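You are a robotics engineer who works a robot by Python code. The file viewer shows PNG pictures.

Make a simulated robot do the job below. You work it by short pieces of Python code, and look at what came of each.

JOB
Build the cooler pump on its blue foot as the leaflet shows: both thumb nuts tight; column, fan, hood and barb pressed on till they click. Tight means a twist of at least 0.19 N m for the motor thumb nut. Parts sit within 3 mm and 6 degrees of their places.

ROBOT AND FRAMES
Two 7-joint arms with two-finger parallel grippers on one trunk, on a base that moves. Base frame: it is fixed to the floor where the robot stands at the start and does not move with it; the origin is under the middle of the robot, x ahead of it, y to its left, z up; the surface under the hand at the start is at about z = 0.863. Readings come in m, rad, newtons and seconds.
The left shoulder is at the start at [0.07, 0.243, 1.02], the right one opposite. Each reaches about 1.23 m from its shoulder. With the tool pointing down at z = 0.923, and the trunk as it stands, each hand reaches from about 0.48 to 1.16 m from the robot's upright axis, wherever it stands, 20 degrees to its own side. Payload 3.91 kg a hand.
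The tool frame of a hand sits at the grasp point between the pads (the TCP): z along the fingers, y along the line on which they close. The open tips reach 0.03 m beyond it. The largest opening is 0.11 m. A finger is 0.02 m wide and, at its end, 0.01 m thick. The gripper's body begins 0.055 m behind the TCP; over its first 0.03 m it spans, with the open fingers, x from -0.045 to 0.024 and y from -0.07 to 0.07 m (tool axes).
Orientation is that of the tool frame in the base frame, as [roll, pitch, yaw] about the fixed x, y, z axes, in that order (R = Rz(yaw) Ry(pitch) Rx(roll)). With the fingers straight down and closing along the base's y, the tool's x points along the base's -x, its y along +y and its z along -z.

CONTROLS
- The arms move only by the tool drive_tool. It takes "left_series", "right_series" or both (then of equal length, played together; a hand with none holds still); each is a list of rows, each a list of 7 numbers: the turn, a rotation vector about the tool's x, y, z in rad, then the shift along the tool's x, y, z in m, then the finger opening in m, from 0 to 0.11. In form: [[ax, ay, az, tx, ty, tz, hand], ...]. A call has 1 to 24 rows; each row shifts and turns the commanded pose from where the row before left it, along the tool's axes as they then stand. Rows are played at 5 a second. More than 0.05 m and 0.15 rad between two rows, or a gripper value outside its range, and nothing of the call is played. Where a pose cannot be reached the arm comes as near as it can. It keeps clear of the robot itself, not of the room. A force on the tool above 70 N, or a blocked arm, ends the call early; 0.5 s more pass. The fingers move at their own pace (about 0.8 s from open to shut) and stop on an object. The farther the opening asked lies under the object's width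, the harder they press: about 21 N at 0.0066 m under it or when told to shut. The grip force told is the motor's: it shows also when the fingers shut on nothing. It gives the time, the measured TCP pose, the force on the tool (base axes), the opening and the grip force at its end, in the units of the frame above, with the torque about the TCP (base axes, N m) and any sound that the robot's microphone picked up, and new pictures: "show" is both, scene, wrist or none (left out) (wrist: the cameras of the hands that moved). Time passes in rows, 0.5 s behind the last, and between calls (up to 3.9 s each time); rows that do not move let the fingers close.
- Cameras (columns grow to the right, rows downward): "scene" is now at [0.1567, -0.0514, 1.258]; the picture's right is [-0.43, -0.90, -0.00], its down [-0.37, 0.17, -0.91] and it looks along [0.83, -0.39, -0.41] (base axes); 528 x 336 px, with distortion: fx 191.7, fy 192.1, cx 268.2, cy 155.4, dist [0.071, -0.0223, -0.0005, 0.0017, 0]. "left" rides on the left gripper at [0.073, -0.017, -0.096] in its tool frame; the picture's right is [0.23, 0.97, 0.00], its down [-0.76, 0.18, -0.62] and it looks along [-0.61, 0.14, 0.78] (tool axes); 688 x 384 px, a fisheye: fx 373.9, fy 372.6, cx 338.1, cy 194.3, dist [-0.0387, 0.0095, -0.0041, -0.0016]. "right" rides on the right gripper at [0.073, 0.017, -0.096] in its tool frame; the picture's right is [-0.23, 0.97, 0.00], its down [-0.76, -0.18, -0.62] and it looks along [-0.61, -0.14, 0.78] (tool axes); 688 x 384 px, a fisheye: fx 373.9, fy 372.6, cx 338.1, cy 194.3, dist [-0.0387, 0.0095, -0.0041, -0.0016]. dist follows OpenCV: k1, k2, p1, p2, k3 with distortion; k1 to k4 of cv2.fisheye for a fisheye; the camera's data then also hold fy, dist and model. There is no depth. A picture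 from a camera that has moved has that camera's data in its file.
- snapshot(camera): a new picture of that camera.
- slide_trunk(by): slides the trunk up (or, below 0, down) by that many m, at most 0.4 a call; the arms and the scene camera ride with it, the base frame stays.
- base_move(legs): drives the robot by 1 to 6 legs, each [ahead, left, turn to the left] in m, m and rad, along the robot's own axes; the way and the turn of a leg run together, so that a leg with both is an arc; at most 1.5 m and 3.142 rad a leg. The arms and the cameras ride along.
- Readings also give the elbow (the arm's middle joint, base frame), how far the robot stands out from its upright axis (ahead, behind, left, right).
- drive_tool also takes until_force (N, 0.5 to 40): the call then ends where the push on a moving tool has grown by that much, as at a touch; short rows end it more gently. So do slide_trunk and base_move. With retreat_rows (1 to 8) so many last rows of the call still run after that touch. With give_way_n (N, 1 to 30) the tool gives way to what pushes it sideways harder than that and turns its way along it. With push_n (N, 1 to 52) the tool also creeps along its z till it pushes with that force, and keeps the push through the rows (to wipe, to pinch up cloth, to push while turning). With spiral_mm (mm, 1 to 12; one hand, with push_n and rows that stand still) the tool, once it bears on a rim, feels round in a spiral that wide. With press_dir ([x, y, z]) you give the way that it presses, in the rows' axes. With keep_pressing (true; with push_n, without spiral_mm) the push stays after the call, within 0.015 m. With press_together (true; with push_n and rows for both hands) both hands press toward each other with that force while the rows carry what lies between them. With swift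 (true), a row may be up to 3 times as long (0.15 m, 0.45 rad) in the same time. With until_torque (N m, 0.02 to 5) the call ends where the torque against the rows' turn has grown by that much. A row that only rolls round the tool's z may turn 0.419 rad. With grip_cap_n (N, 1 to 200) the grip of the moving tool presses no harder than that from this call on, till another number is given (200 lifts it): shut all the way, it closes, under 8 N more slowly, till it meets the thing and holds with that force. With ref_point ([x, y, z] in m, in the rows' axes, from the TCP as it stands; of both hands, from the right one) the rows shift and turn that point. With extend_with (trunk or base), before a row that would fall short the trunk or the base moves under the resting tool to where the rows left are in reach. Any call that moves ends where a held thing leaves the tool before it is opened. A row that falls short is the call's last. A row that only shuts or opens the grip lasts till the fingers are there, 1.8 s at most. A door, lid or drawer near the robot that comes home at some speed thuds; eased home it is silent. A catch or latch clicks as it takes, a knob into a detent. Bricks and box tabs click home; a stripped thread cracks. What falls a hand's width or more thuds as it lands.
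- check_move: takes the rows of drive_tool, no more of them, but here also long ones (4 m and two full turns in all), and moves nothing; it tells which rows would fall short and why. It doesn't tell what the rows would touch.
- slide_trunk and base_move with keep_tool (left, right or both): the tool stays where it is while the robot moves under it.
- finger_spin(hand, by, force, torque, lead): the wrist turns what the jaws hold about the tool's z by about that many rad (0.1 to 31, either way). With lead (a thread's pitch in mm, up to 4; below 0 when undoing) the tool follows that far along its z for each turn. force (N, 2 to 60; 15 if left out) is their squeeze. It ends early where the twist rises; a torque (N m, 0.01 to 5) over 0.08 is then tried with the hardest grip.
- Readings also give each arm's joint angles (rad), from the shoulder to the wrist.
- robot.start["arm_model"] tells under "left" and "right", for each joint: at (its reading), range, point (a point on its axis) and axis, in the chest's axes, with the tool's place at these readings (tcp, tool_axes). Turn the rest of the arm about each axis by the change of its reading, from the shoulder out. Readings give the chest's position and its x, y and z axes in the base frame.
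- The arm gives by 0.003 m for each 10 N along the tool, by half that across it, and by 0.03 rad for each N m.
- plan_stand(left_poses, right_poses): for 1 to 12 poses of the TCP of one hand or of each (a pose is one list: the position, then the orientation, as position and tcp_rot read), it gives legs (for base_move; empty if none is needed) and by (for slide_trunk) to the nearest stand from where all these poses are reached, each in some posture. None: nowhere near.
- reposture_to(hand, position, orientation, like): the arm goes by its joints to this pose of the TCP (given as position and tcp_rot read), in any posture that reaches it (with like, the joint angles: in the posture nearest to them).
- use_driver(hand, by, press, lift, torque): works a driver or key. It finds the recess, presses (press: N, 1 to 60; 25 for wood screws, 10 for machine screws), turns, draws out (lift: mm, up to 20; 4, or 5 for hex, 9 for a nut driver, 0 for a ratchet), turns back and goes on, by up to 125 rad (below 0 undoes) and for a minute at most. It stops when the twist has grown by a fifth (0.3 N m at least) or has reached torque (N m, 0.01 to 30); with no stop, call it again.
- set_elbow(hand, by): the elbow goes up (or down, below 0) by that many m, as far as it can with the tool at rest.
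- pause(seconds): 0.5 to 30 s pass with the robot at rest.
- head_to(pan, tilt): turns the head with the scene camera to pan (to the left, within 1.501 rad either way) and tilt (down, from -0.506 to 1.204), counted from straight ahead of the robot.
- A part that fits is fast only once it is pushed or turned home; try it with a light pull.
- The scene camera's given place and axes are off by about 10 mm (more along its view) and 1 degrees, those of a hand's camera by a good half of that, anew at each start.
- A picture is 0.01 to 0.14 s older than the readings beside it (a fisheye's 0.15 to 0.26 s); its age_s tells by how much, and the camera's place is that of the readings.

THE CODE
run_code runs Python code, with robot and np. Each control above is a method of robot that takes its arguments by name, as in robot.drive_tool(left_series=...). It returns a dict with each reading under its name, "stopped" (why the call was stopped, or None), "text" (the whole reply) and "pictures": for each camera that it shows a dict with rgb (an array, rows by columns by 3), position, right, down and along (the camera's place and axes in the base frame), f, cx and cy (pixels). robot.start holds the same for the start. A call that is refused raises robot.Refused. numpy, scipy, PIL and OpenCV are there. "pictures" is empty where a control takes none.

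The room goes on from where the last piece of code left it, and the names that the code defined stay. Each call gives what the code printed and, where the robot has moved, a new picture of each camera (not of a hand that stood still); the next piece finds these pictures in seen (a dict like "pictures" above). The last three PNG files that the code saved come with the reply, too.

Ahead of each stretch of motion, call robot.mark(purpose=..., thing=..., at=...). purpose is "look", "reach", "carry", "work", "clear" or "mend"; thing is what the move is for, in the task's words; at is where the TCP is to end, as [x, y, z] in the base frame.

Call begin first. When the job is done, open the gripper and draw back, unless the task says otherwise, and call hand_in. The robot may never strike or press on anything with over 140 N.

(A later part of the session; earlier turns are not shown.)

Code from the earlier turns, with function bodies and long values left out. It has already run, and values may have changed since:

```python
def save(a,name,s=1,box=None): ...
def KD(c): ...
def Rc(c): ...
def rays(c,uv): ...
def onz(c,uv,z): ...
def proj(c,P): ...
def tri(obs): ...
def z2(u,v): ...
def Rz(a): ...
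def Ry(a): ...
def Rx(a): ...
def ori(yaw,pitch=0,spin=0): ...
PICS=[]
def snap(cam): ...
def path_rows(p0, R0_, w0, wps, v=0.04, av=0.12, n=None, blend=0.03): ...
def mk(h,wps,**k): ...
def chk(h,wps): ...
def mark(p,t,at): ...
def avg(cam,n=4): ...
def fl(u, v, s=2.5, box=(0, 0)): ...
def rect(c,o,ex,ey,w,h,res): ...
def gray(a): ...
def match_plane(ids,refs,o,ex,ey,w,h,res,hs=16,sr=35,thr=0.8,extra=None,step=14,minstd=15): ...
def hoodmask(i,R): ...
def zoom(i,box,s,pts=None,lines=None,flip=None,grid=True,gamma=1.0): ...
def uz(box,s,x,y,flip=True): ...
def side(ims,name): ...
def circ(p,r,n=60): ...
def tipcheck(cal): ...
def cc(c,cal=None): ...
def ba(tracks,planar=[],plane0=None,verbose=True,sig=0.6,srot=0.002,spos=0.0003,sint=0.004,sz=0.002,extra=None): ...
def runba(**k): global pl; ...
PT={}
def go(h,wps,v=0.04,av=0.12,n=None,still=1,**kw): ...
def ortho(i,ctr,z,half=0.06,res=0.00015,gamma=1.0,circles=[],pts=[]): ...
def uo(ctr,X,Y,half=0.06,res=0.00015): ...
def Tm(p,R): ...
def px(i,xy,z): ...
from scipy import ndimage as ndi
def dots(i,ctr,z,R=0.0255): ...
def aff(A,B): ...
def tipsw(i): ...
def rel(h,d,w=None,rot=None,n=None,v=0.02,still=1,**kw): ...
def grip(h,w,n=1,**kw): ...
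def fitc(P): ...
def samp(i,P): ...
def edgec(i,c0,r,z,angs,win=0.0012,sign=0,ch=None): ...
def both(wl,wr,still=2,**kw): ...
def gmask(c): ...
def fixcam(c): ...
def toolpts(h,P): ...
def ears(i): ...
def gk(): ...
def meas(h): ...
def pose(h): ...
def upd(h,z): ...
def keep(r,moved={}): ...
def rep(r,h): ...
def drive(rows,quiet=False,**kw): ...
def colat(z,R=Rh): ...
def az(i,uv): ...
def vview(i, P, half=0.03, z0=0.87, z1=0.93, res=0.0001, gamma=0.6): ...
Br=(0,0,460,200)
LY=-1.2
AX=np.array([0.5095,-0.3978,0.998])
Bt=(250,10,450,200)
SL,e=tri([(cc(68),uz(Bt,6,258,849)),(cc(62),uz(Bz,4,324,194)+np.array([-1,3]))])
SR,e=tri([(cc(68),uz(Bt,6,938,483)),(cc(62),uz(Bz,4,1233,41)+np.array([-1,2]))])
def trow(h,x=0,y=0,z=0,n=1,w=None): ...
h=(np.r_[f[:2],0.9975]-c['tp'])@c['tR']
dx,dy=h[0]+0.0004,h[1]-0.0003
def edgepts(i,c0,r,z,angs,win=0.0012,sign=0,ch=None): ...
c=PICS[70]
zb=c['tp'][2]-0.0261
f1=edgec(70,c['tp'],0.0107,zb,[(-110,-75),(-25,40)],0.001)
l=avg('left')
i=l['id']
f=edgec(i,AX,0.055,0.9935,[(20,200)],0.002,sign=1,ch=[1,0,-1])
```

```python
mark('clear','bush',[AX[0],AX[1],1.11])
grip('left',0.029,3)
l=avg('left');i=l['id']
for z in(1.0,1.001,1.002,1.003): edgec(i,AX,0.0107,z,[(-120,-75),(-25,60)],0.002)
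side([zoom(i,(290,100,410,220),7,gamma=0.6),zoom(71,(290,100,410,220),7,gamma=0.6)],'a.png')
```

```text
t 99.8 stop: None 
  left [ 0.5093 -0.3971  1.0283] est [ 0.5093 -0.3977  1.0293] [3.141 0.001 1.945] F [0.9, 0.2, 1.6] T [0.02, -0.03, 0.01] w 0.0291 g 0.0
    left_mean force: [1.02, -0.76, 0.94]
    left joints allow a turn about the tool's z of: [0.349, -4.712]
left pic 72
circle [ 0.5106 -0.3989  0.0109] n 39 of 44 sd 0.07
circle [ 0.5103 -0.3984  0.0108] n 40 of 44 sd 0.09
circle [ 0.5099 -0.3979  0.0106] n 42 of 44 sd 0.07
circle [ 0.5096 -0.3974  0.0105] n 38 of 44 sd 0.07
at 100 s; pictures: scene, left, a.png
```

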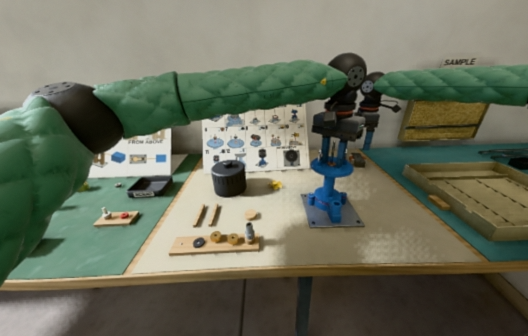

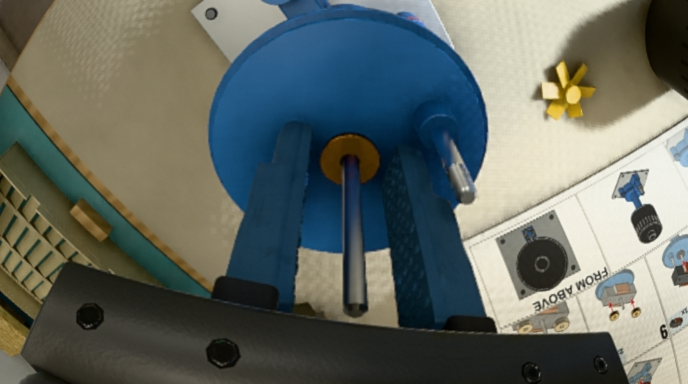

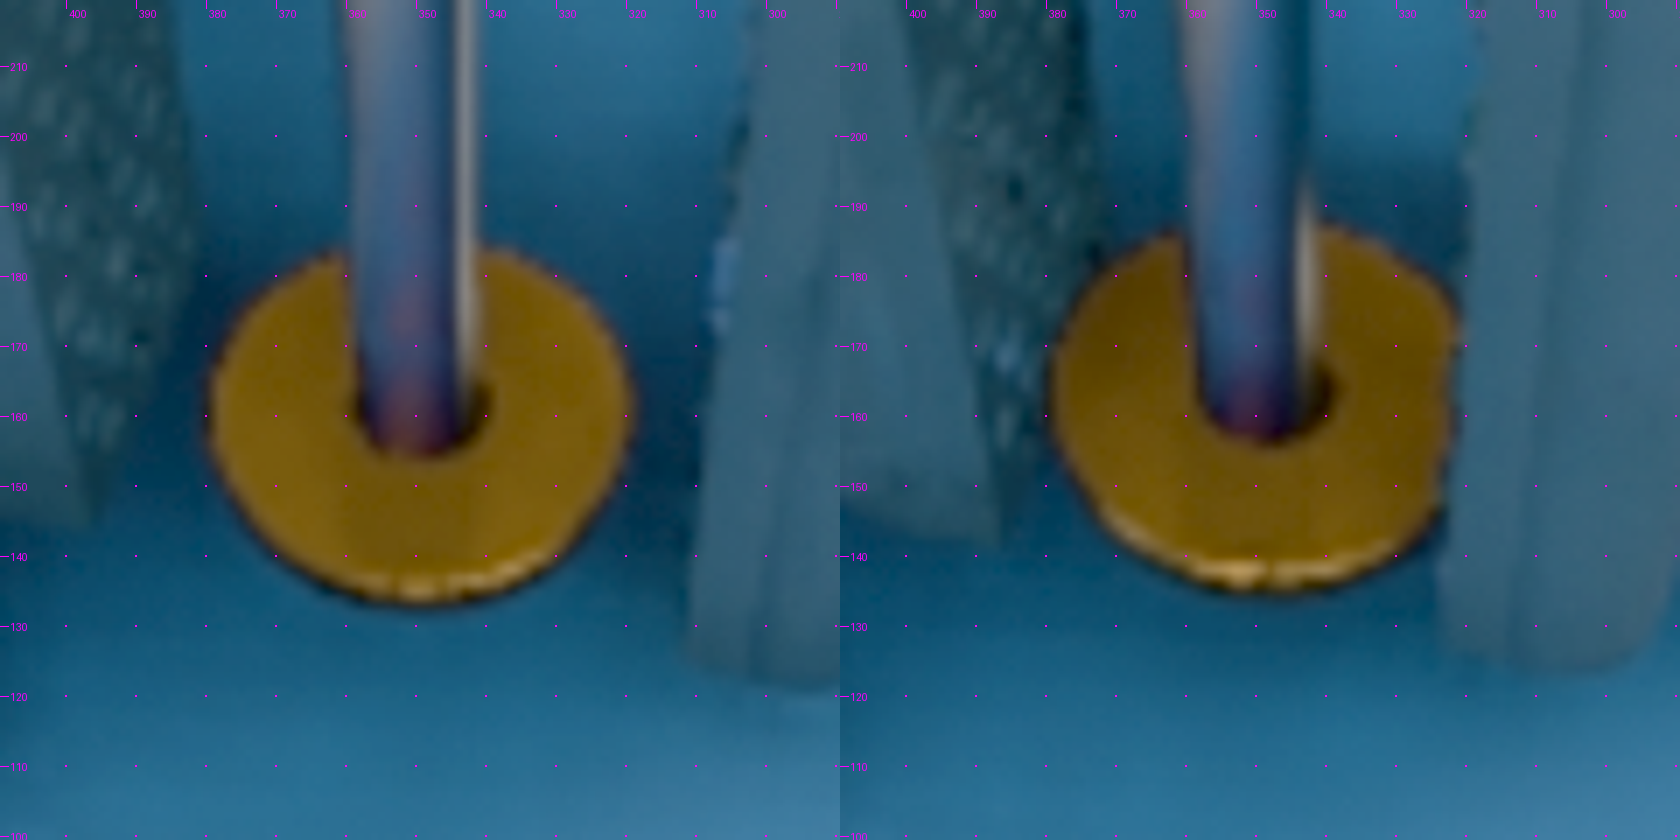

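```python
w_=PT['washer'];print(tri([(cc(64),uz(Br,4,837,358)),(cc(67),(227.5,157.5)),(cc(66),(223,157.5))]))
f=edgec(67,w_,0.0125,0.875,[(-150,-20)],0.0015)
p,R=pose('left')
mark('reach','washer',[w_[0],w_[1],0.902])
r=go('left',[(p+[0,0,0.075],),(p+[0.002,0.04,0.09],),([0.523,-0.075,1.0],ori(-0.85),0.036),([w_[0],w_[1],0.95],ori(-0.8)),([w_[0],w_[1],0.912],)],v=0.038,still=2)
l=avg('left');i=l['id']
f=edgec(i,w_,0.0125,0.875,[(-130,50)],0.002);print((np.r_[f[:2],0.875]-l['tp'])@l['tR'])
side([ortho(i,w_,0.875,0.028,0.00007,circles=[f],gamma=0.7),zoom(i,(270,90,430,210),6,gamma=0.7)],'a.png')
```

```text
(array([ 0.5257, -0.0357,  0.8728]), [array([-0.2, -0.1]), array([-0.4, -0.1]), array([0.6, 0.3])])
circle [ 0.5255 -0.0354  0.0133] n 39 of 44 sd 0.05
t 103.5 stop: None 
  left [ 0.5267 -0.0331  0.9172] est [ 0.5267 -0.0331  0.9172] [-3.14   0.001  2.336] F [0.6, 0.2, -0.8] T [-0.01, 0.01, -0.01] w 0.0353 g 0.0
    left_mean force: [-0.04, -0.28, -0.16]
    left joints allow a turn about the tool's z of: [0.698, -6.109]
left pic 73
circle [ 0.5264 -0.035   0.0128] n 58 of 60 sd 0.12
[-0.0019 -0.0009  0.0418]
at 104 s; pictures: scene, left, a.png
```

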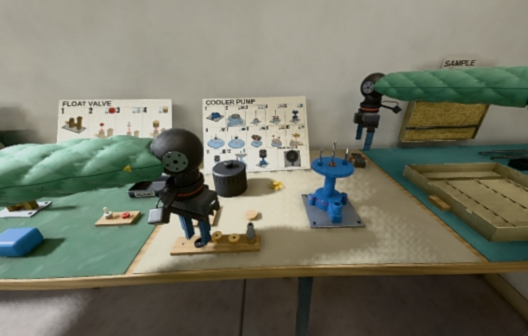

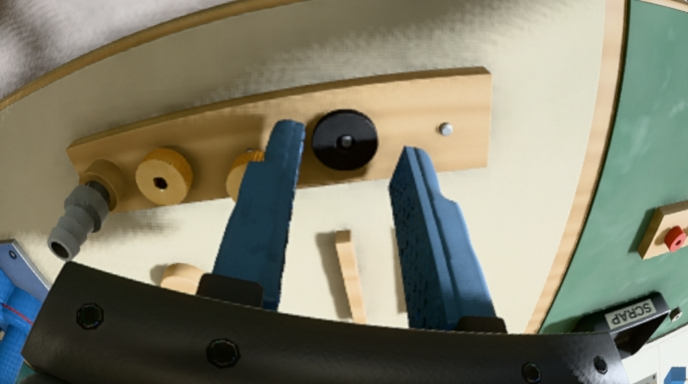

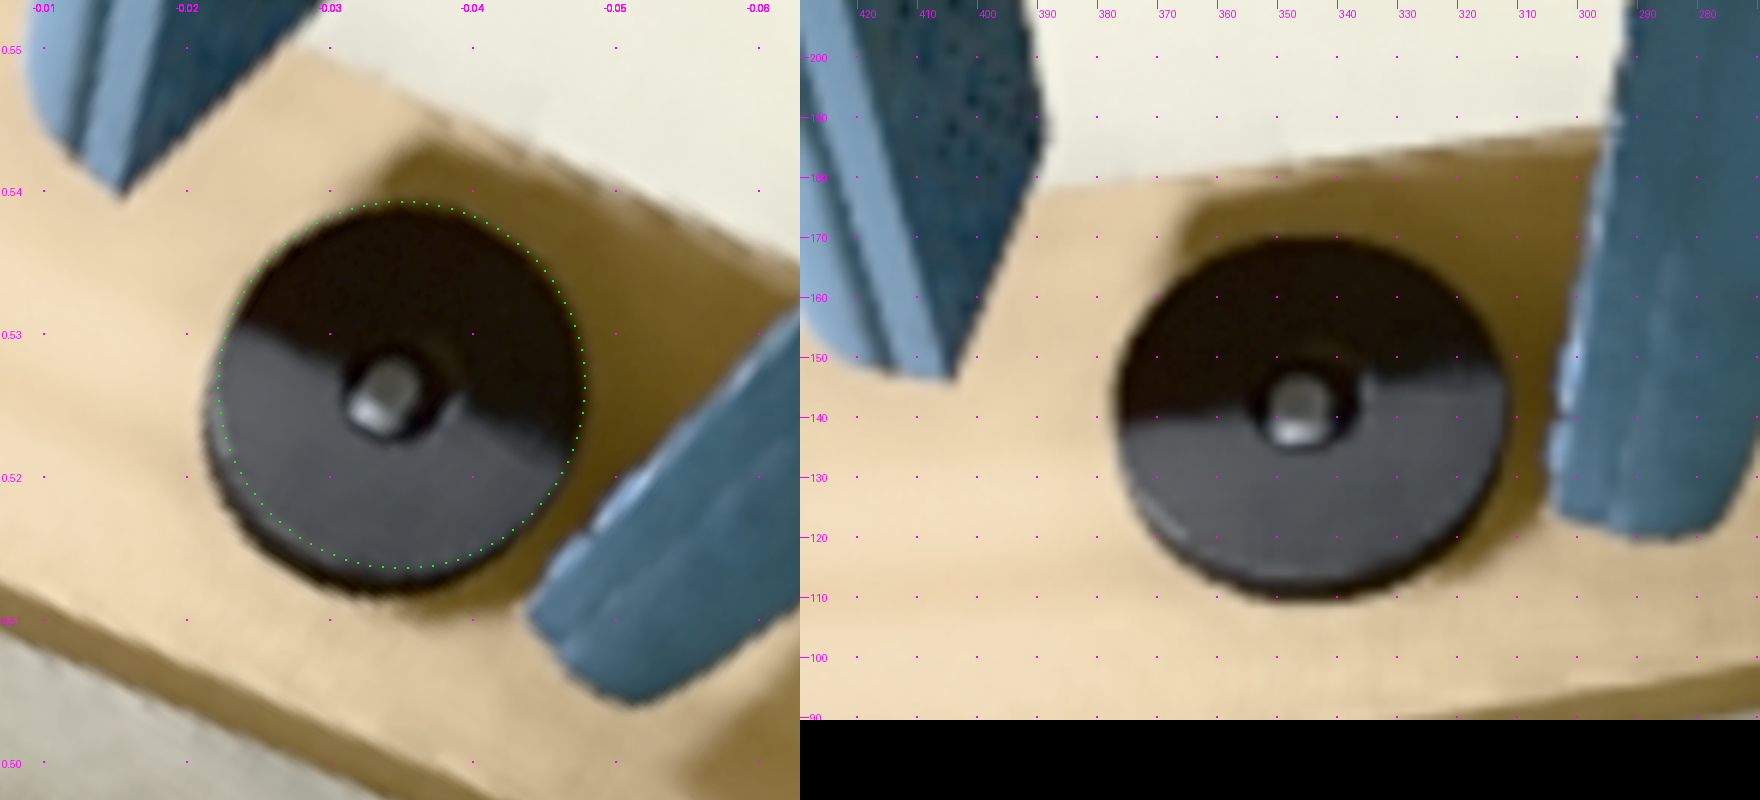

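```python
r=drive({'left':trow('left',-0.001,-0.0011,0.002,1,0.032)+trow('left',0,0,0.008,2,0.032)+trow('left',0,0,0.009,6,0.032)},until_force=3)
r=grip('left',0.012,2)
l=avg('left');iW=i=l['id']
zw=l['tp'][2]-0.0265
f=edgec(i,w_,0.013,zw,[(-80,20)],0.002);print((np.r_[f[:2],zw]-l['tp'])@l['tR'])
zoom(i,(270,90,430,210),7,gamma=0.6).save('a.png')
```

```text
t 105.2 stop: stopped in row 6 (left hand): the force on the tool changed by as much as was asked; the commanded pose now lies on the row's line, as far along as the tool got 
  left [ 0.526  -0.0374  0.9023] est [ 0.526  -0.0374  0.9024] [ 3.141 -0.001  2.336] F [-1.4, 0.4, 1.9] T [0.05, -0.04, 0.02] w 0.0321 g 0.6
    left joints allow a turn about the tool's z of: [0.698, -6.109]
t 106.1 stop: None 
  left [ 0.5263 -0.0371  0.9024] est [ 0.5262 -0.0372  0.9024] [ 3.139 -0.004  2.338] F [2.2, -0.5, 1.0] T [-0.01, -0.05, -0.02] w 0.0251 g 12.0
    left_mean force: [1.56, 0.73, 1.46]
    left joints allow a turn about the tool's z of: [0.698, -6.109]
left pic 74
circle [ 0.5248 -0.0347  0.0131] n 32 of 34 sd 0.11
[0.0017 0.0001 0.0265]
at 106 s; pictures: scene, left, a.png
```

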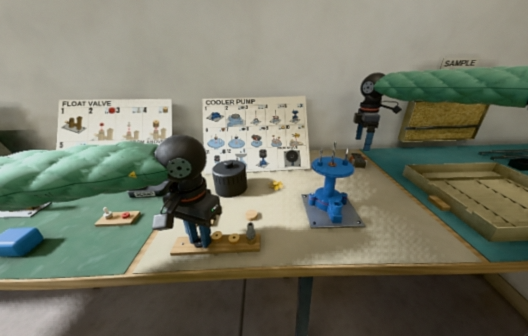

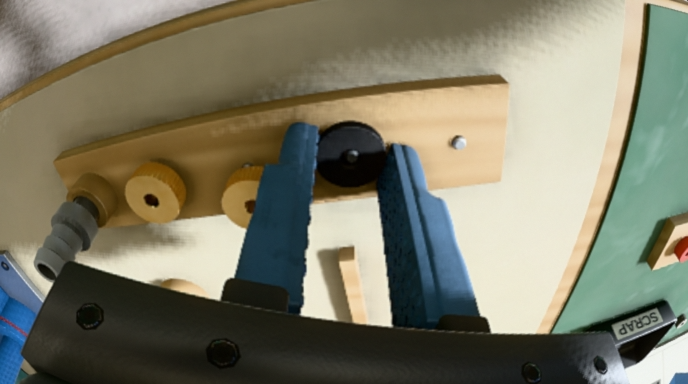

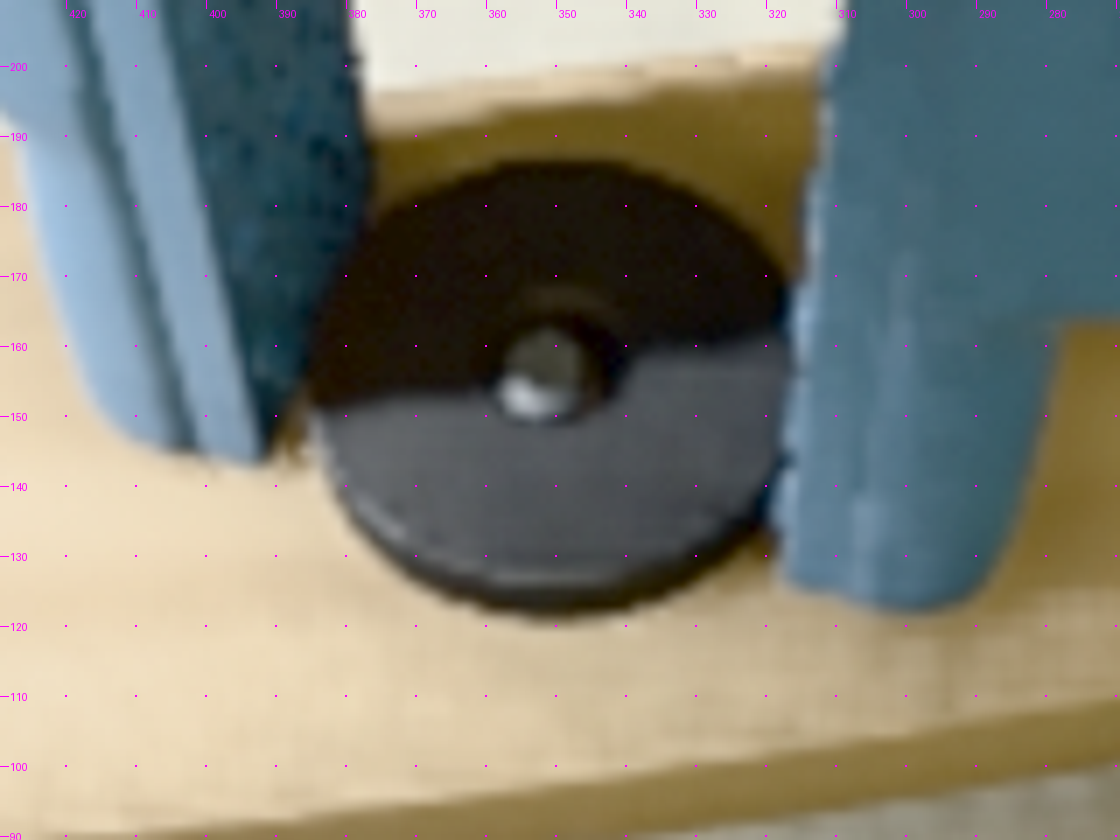

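```python
AX=np.array([0.5097,-0.3981,0.9985])
p,R=pose('left')
wp=[(p+[0,0,0.03],),(p+[-0.002,-0.03,0.09],),([0.513,-0.32,1.135],ori(LY+0.05)),([AX[0],AX[1]+0.012,1.14],ori(LY)),([AX[0],AX[1]+0.0005,1.13],)]
mark('carry','washer',[AX[0],AX[1],1.031])
r=go('left',wp,v=0.038,still=2)
l=avg('left');i=l['id']
SH=np.array([[AX[0],AX[1],z] for z in np.linspace(0.998,1.0655,14)])
zoom(i,(250,10,450,200),6,gamma=0.6,lines=[SH,circ(AX+[0,0,0.0025],0.0107,20)],pts=[SL,SR]).save('a.png')
```

```text
t 109.4 stop: None 
  left [ 0.5127 -0.3989  1.1287] est [ 0.5118 -0.3985  1.1291] [-3.141 -0.003  1.944] F [0.4, -0.1, 0.2] T [-0.02, 0.03, 0.0] w 0.0251 g 12.1
    left_mean force: [0.46, -0.33, -0.02]
    left joints allow a turn about the tool's z of: [0.349, -4.363]
left pic 75
at 109 s; pictures: scene, left, a.png
```

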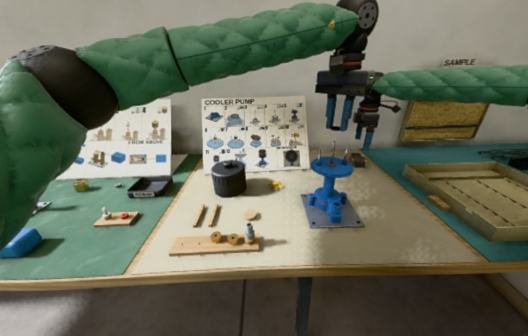

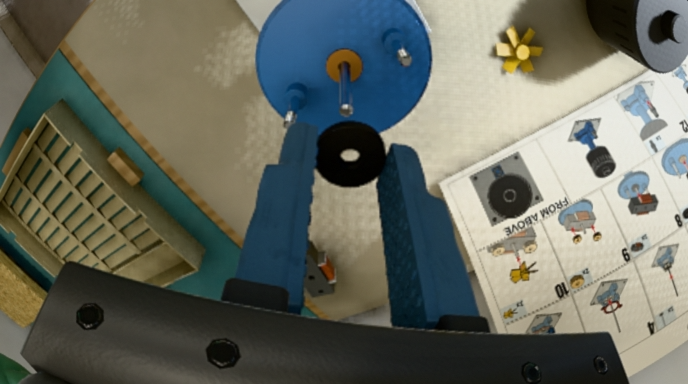

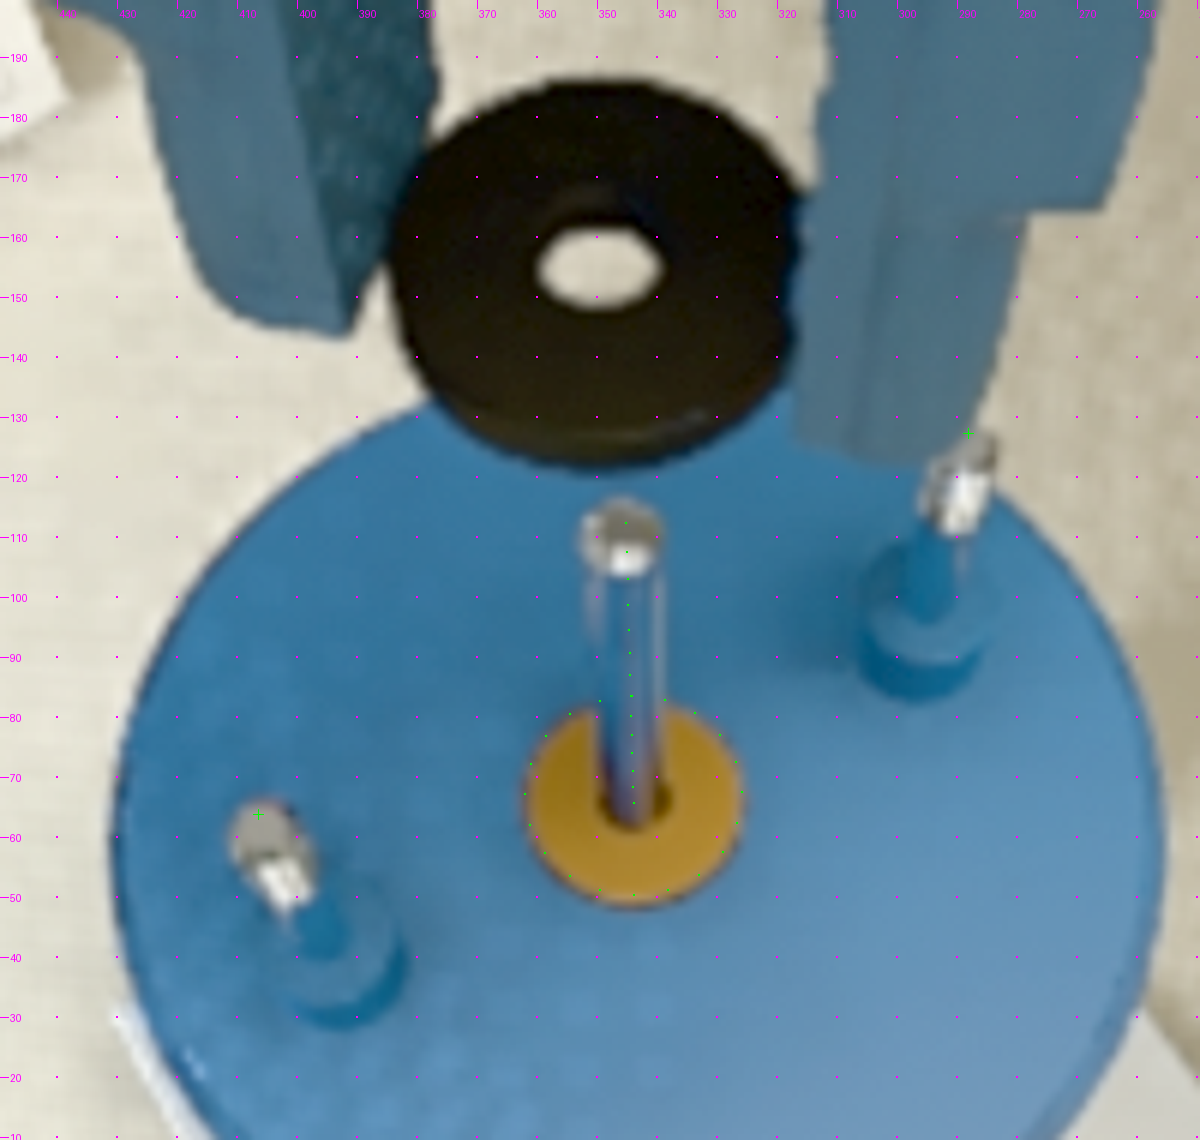

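```python
def intool(i,uv,z): c=PICS[i];return (onz(cc(i),uv,z)-c['tp'])@c['tR']
a=intool(75,uz(Bt,6,623,523),1.0655);b=intool(75,uz(Bt,6,600,268),PICS[75]['tp'][2]-0.028);print(a,b);d=a-b
drive({'left':trow('left',d[0],d[1],0.027,2)})
r=drive({'left':trow('left',0,0,0.015,6)+trow('left',0,0,0.05,10)+trow('left',0,0,0.01,6)},until_force=3)
l=avg('left');i=l['id']
zoom(i,(270,90,430,210),7,gamma=0.6).save('a.png')
```

```text
[ 0.0018 -0.0011  0.0633] [ 0.0018 -0.0001  0.028 ]
t 110.2 stop: None 
  left [ 0.5106 -0.3987  1.1007] est [ 0.5107 -0.3992  1.1013] [-3.141 -0.003  1.944] F [-0.5, 0.3, -0.8] T [0.04, 0.04, -0.01] w 0.0251 g 12.2
    left joints allow a turn about the tool's z of: [0.349, -4.538]
t 111.7 stop: stopped in row 5 (left hand): the force on the tool changed by as much as was asked; the commanded pose now lies on the row's line, as far along as the tool got 
  left [ 0.5082 -0.3974  1.0958] est [ 0.5082 -0.3974  1.0958] [-3.141 -0.003  1.944] F [-0.6, -0.2, 1.8] T [-0.02, 0.02, 0.0] w 0.0251 g 12.5
    left joints allow a turn about the tool's z of: [0.349, -4.538]
left pic 76
at 112 s; pictures: scene, left, a.png
```

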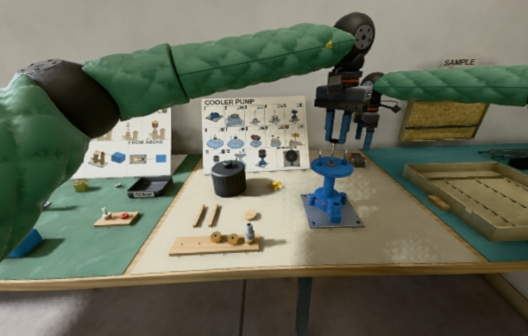

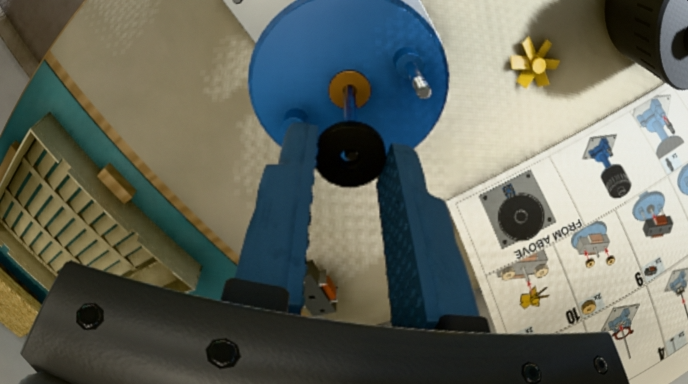

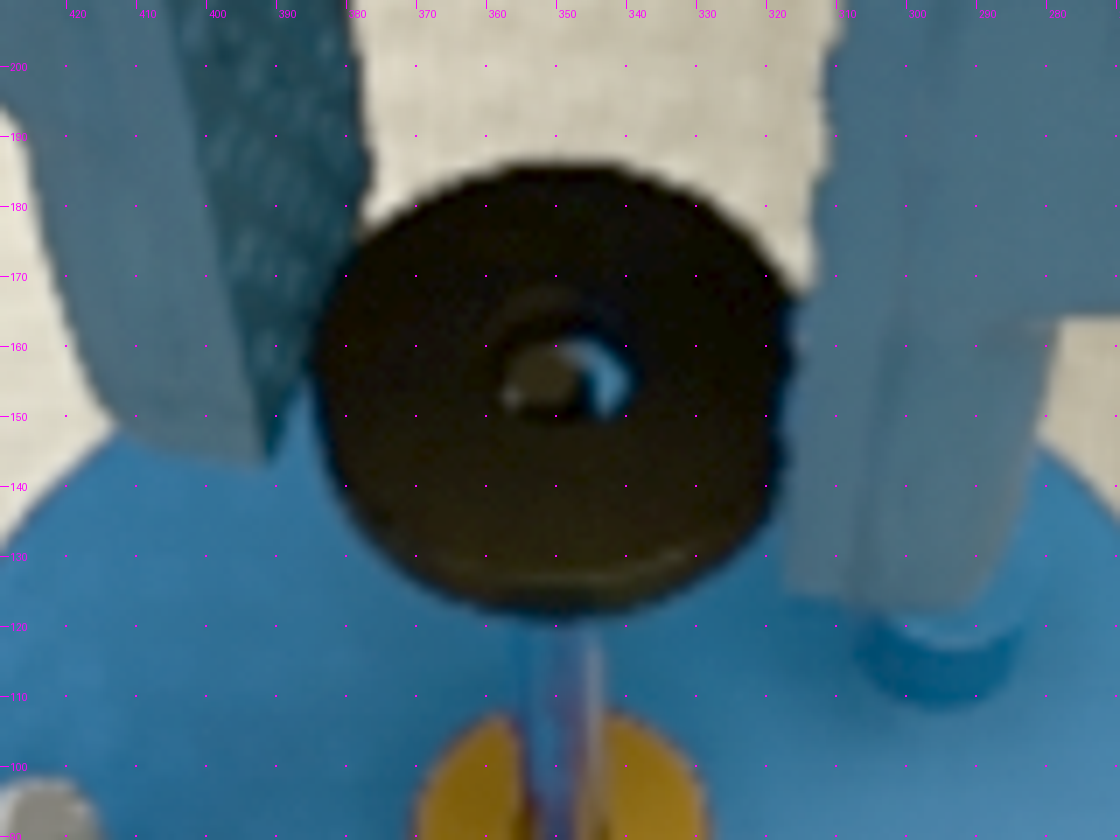

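```python
r=drive({'left':trow('left',-0.0004,0.001,0,1)+trow('left',0,0,0.008,4)+trow('left',0,0,0.05,10)+trow('left',0,0,0.01,6)},until_force=4)
l=avg('left');i=l['id']
zoom(i,(270,90,430,210),7,gamma=0.6).save('a.png')
```

```text
t 112.9 stop: stopped in row 4 (left hand): the force on the tool changed by as much as was asked; the commanded pose now lies on the row's line, as far along as the tool got 
  left [ 0.5092 -0.3969  1.0958] est [ 0.5092 -0.3969  1.0958] [-3.141 -0.003  1.944] F [0.5, -0.2, 0.8] T [-0.03, -0.03, 0.02] w 0.0251 g 12.5
    left joints allow a turn about the tool's z of: [0.349, -4.538]
left pic 77
at 113 s; pictures: scene, a.png
```

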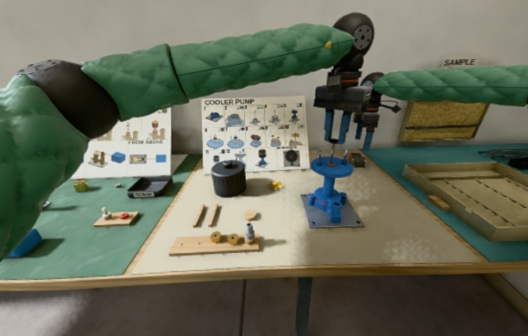

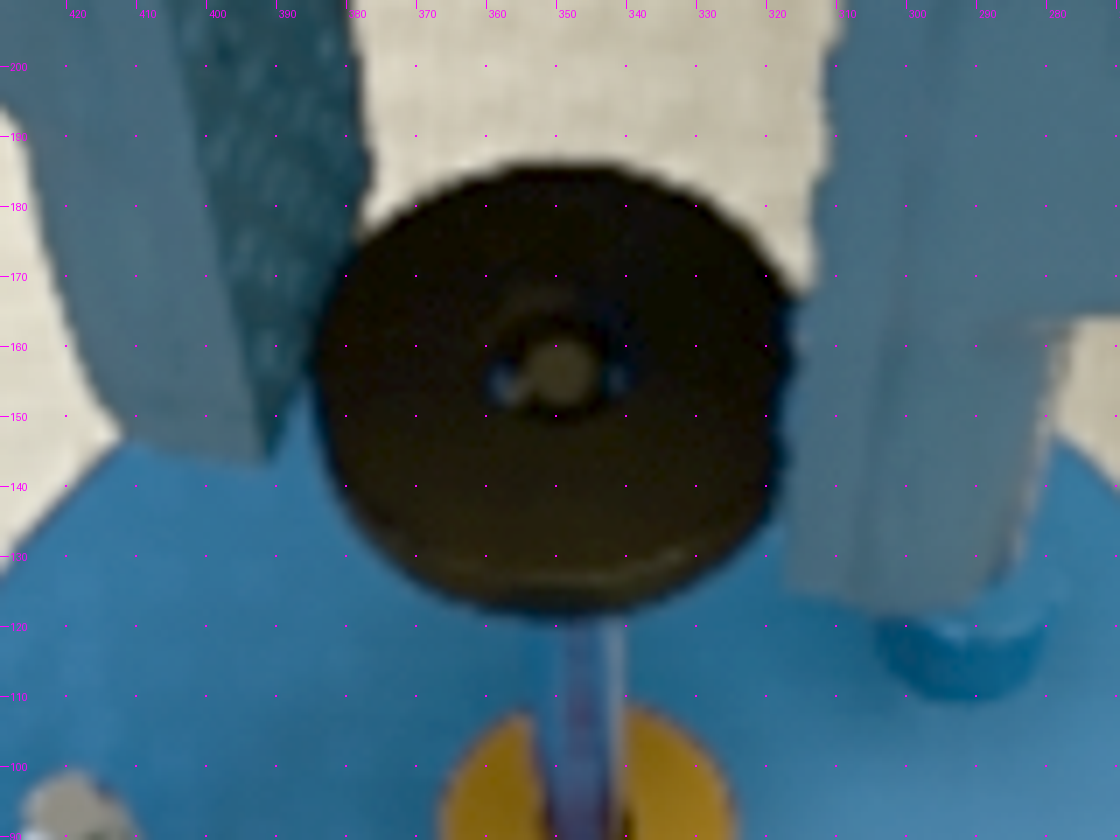

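```python
r=drive({'left':trow('left',-0.001,0.0002,-0.0003,1)+trow('left',0,0,0.008,4)+trow('left',0,0,0.05,10)+trow('left',0,0,0.01,6)},until_force=5)
l=avg('left');i=l['id']
zoom(i,(270,90,430,210),7,gamma=0.6).save('a.png')
```

```text
t 114.2 stop: stopped in row 4 (left hand): the force on the tool changed by as much as was asked; the commanded pose now lies on the row's line, as far along as the tool got 
  left [ 0.5095 -0.3973  1.0946] est [ 0.5095 -0.3973  1.0946] [-3.141 -0.003  1.944] F [0.4, 0.4, -0.6] T [-0.04, 0.0, -0.05] w 0.0251 g 12.2
    left joints allow a turn about the tool's z of: [0.349, -4.538]
left pic 78
at 114 s; pictures: scene, a.png
```

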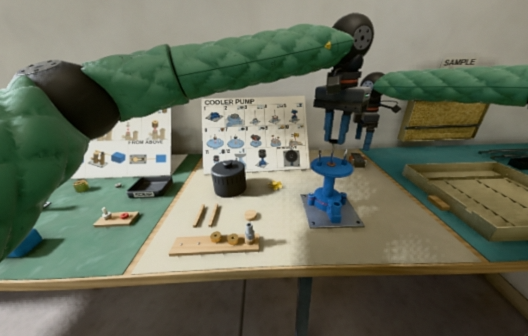

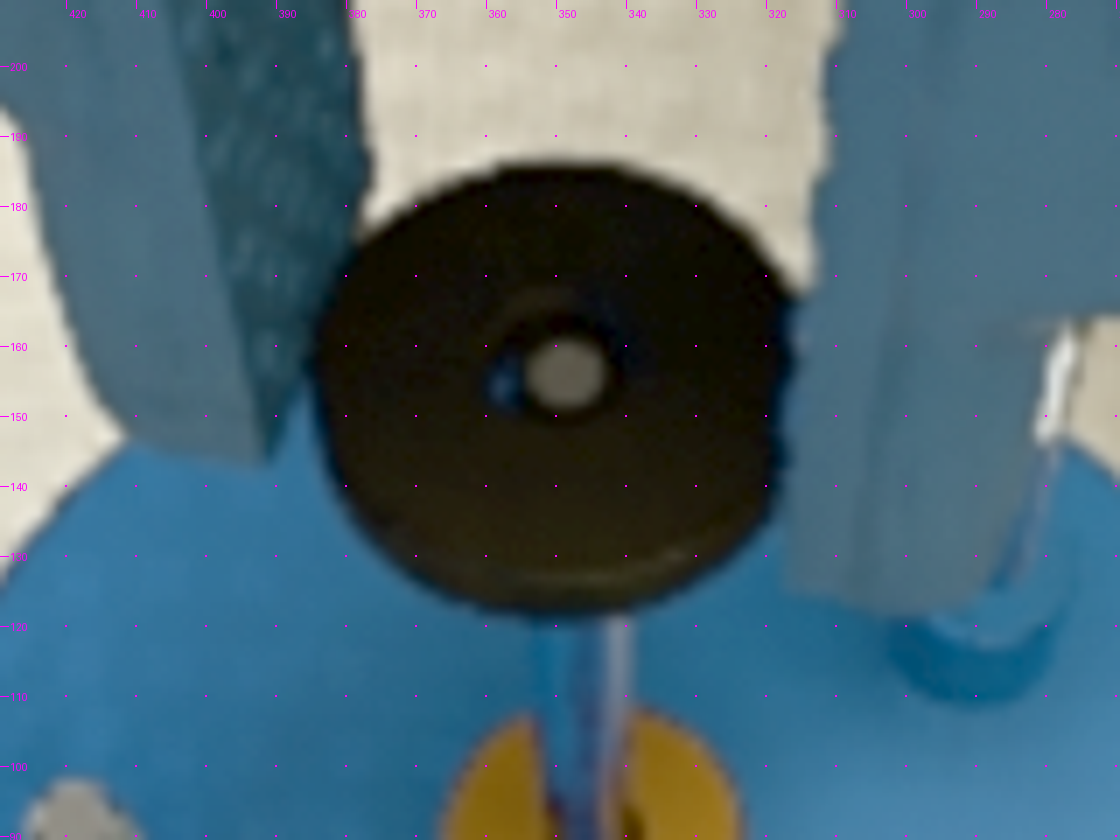

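```python
r=drive({'left':trow('left',-0.0008,-0.0005,-0.0003,1)+trow('left',0,0,0.008,4)+trow('left',0,0,0.05,10)+trow('left',0,0,0.01,6)},until_force=5)
l=avg('left');i=l['id']
zoom(i,(270,90,430,210),7,gamma=0.6).save('a.png')
```

```text
t 115.5 stop: stopped in row 4 (left hand): the force on the tool changed by as much as was asked; the commanded pose now lies on the row's line, as far along as the tool got 
  left [ 0.5085 -0.3996  1.0947] est [ 0.5085 -0.3996  1.0947] [-3.141 -0.003  1.944] F [0.0, 0.3, 1.6] T [0.01, 0.0, 0.01] w 0.0251 g 12.1
    left joints allow a turn about the tool's z of: [0.349, -4.538]
left pic 79
at 115 s; pictures: scene, a.png
```

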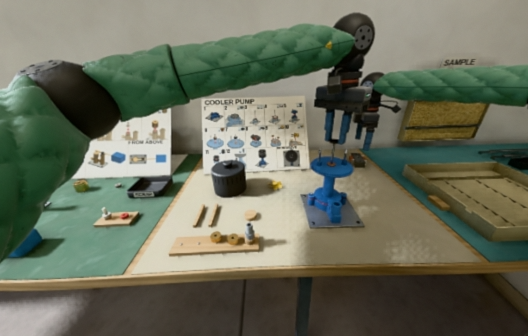

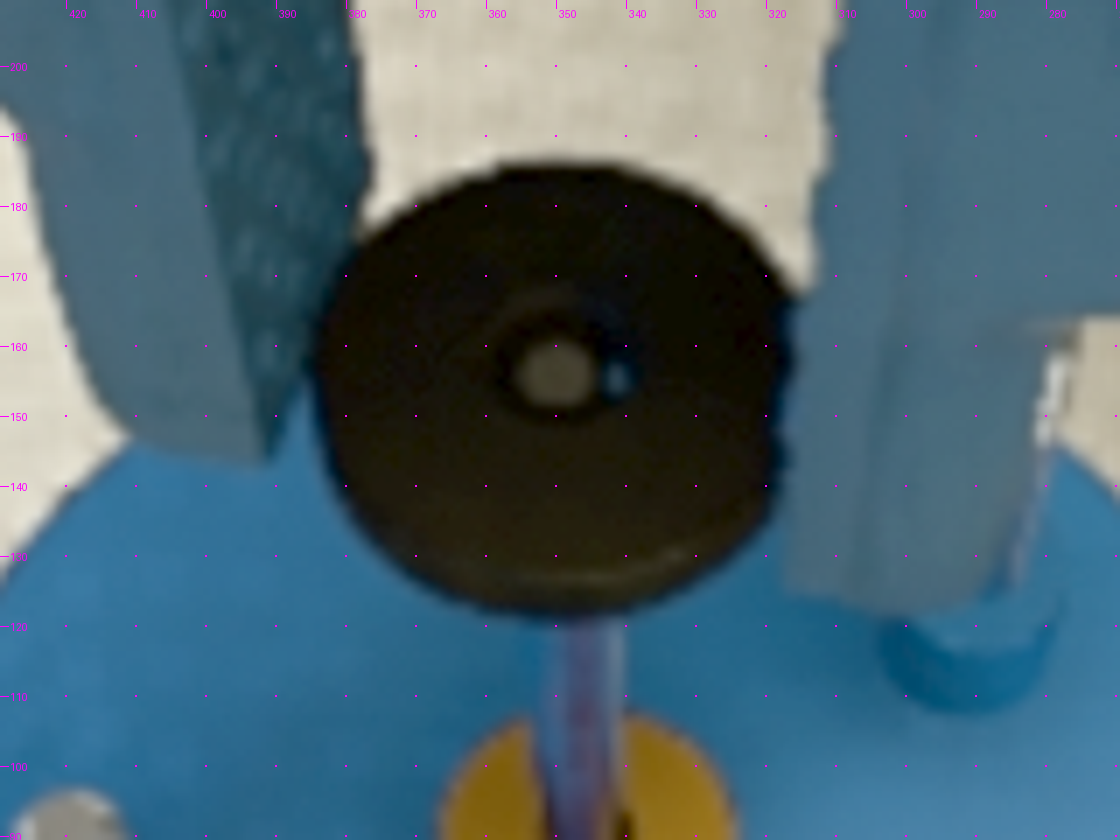

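```python
l=avg('left',16)
side([zoom(i,(333,140,367,172),11,gamma=0.35) for i in (75,76,77,78,l['id'])],'a.png')
for i,uv in zip((75,76,77,78,79),(uz(Bt,6,623,523),(352,155.5),(349.6,156.3),(348.4,156),(350,156))):
    c=PICS[i];f=edgec(i,AX,0.0107,1.001,[(-15,270)],0.003,sign=1,ch=[-1,0,1]);g=edgec(i,AX,0.055,0.9942,[(20,80),(160,205)],0.003,sign=1,ch=[1,0,-1])
    print(i,c['tp'],'bush',(np.r_[f[:2],1.001]-c['tp'])@c['tR'],'tip',intool(i,uv,1.065))
s=avg('scene',16);zoom(s['id'],(315,125,355,170),20,gamma=0.7).save('b.png')
```

```text
left pic 80
circle [ 0.5093 -0.3975  0.0109] n 91 of 95 sd 0.14
circle [ 0.509  -0.3977  0.0542] n 30 of 35 sd 0.14
75 [ 0.5117 -0.3993  1.1288] bush [ 0.0024 -0.0015  0.1278] tip [ 0.0016 -0.001   0.0638]
circle [ 0.5094 -0.3965  0.011 ] n 94 of 95 sd 0.15
circle [ 0.5092 -0.3967  0.0543] n 34 of 35 sd 0.13
76 [ 0.5082 -0.3976  1.0962] bush [0.0003 0.0016 0.0952] tip [-0.0002  0.0014  0.0312]
circle [ 0.5093 -0.3966  0.0109] n 85 of 95 sd 0.11
circle [ 0.5093 -0.3969  0.0542] n 32 of 35 sd 0.11
77 [ 0.5096 -0.3966  1.0955] bush [-0.0001 -0.0002  0.0945] tip [-0.0003  0.0005  0.0305]
circle [ 0.5086 -0.3971  0.011 ] n 84 of 95 sd 0.09
circle [ 0.5085 -0.3974  0.0543] n 30 of 35 sd 0.12
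78 [ 0.5096 -0.3973  1.0947] bush [ 0.0004 -0.0008  0.0937] tip [ 0.0003 -0.0001  0.0297]
circle [ 0.5081 -0.3982  0.0109] n 88 of 95 sd 0.14
circle [ 0.508  -0.3983  0.0543] n 33 of 35 sd 0.13
79 [ 0.5089 -0.3989  1.095 ] bush [ 0.0008 -0.0005  0.094 ] tip [0.0002 0.0005 0.03  ]
scene pic 81
at 115 s; pictures: a.png, b.png
```

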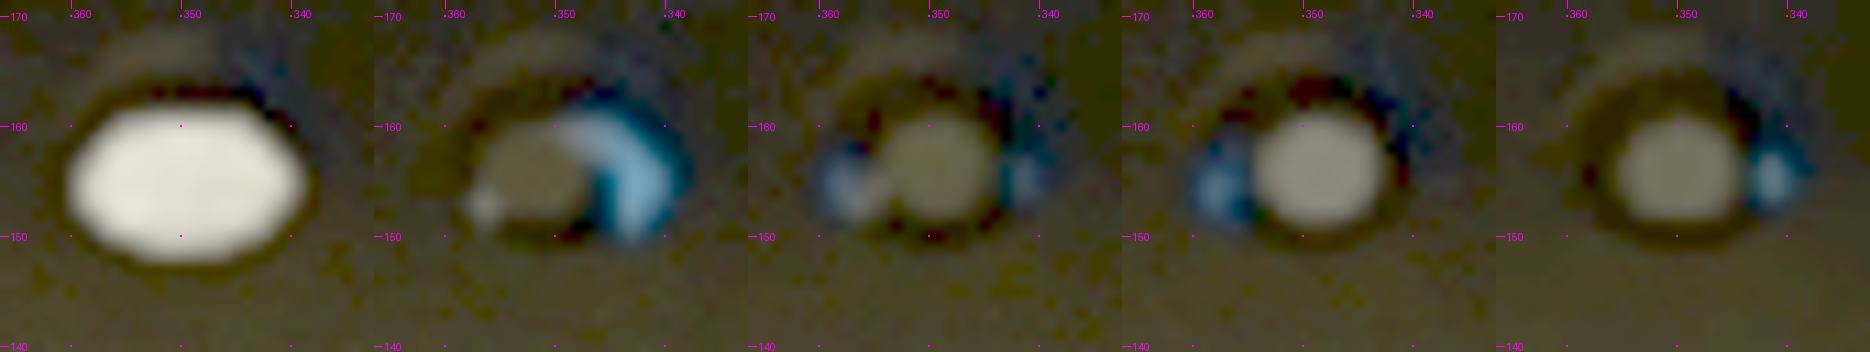

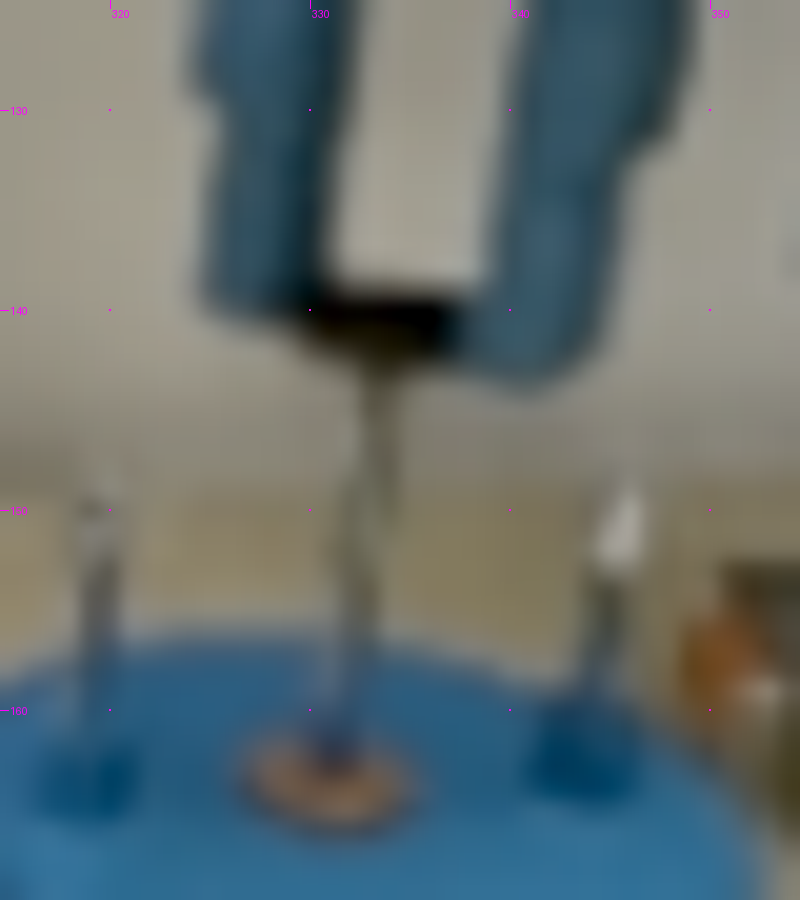

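```python
r=drive({'left':trow('left',0,0,-0.001,1)+trow('left',-0.0017,0.0002,0,1)+trow('left',n=2)})
l=avg('left');i=l['id'];c=l
f=edgec(i,AX,0.0107,1.001,[(-15,270)],0.003,sign=1,ch=[-1,0,1]);print('bush',(np.r_[f[:2],1.001]-c['tp'])@c['tR'])
side([zoom(j,(333,140,367,172),14,gamma=0.4) for j in (75,79,i)],'a.png')
```

```text
t 116.4 stop: None 
  left [ 0.5102 -0.4005  1.0965] est [ 0.5099 -0.4005  1.0962] [-3.141 -0.003  1.944] F [0.0, 0.9, -0.5] T [0.02, -0.04, -0.01] w 0.0251 g 12.3
    left_mean force: [-0.36, -0.09, -0.13]
    left joints allow a turn about the tool's z of: [0.349, -4.538]
left pic 82
circle [ 0.5101 -0.3974  0.011 ] n 91 of 95 sd 0.14
bush [0.0026 0.0014 0.095 ]
at 116 s; pictures: scene, a.png
```

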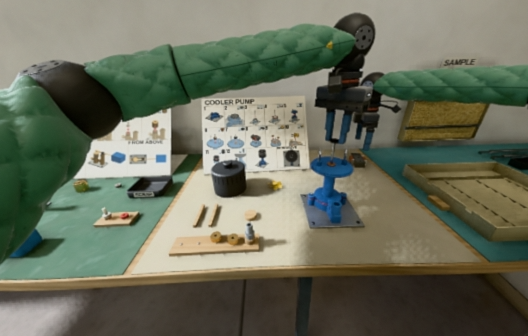

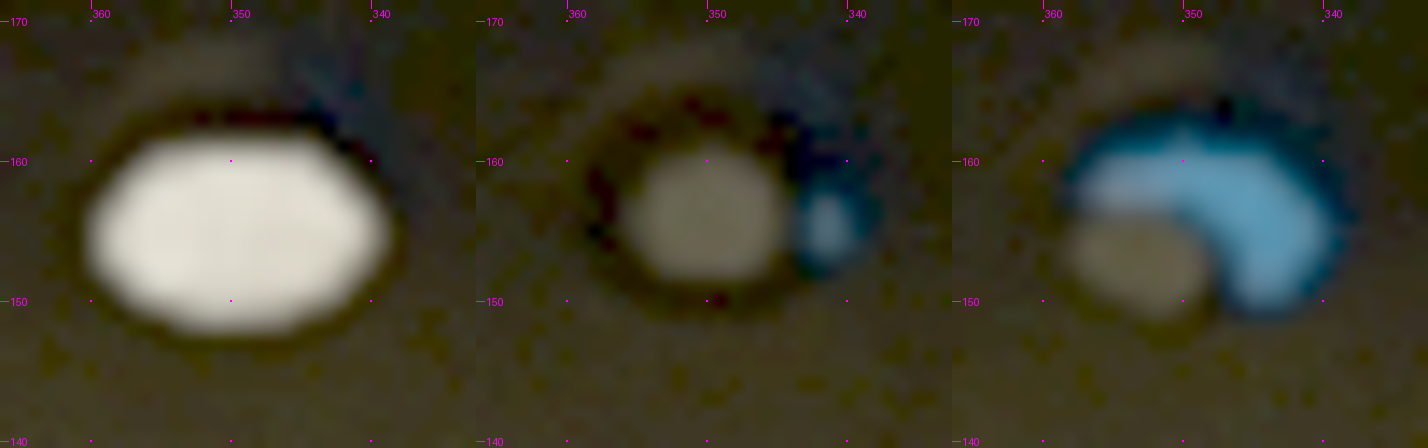

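```python
r=drive({'left':trow('left',n=4)},push_n=6,spiral_mm=3,grip_cap_n=200)
print(r['text'].split('time_s')[0])
l=avg('left');i=l['id']
zoom(i,(270,90,430,210),7,gamma=0.6).save('a.png')
```

```text
t 125.2 stop: stopped in row 4 (left hand): it sank and bears again, or is held from two sides; the commanded pose is now the measured one 
  left [ 0.5103 -0.4005  1.0315] est [ 0.5103 -0.4005  1.0318] [ 3.14  -0.001  1.944] F [-1.4, -1.5, 1.7] T [0.03, 0.08, -0.03] w 0.0251 g 19.9
    left_mean force: [0.18, 0.16, 1.23]
    left joints allow a turn about the tool's z of: [0.349, -4.887]
    the left tool went since the first touch: [0.0004, -0.0004, -0.0629]

left pic 83
at 125 s; pictures: scene, left, a.png
```

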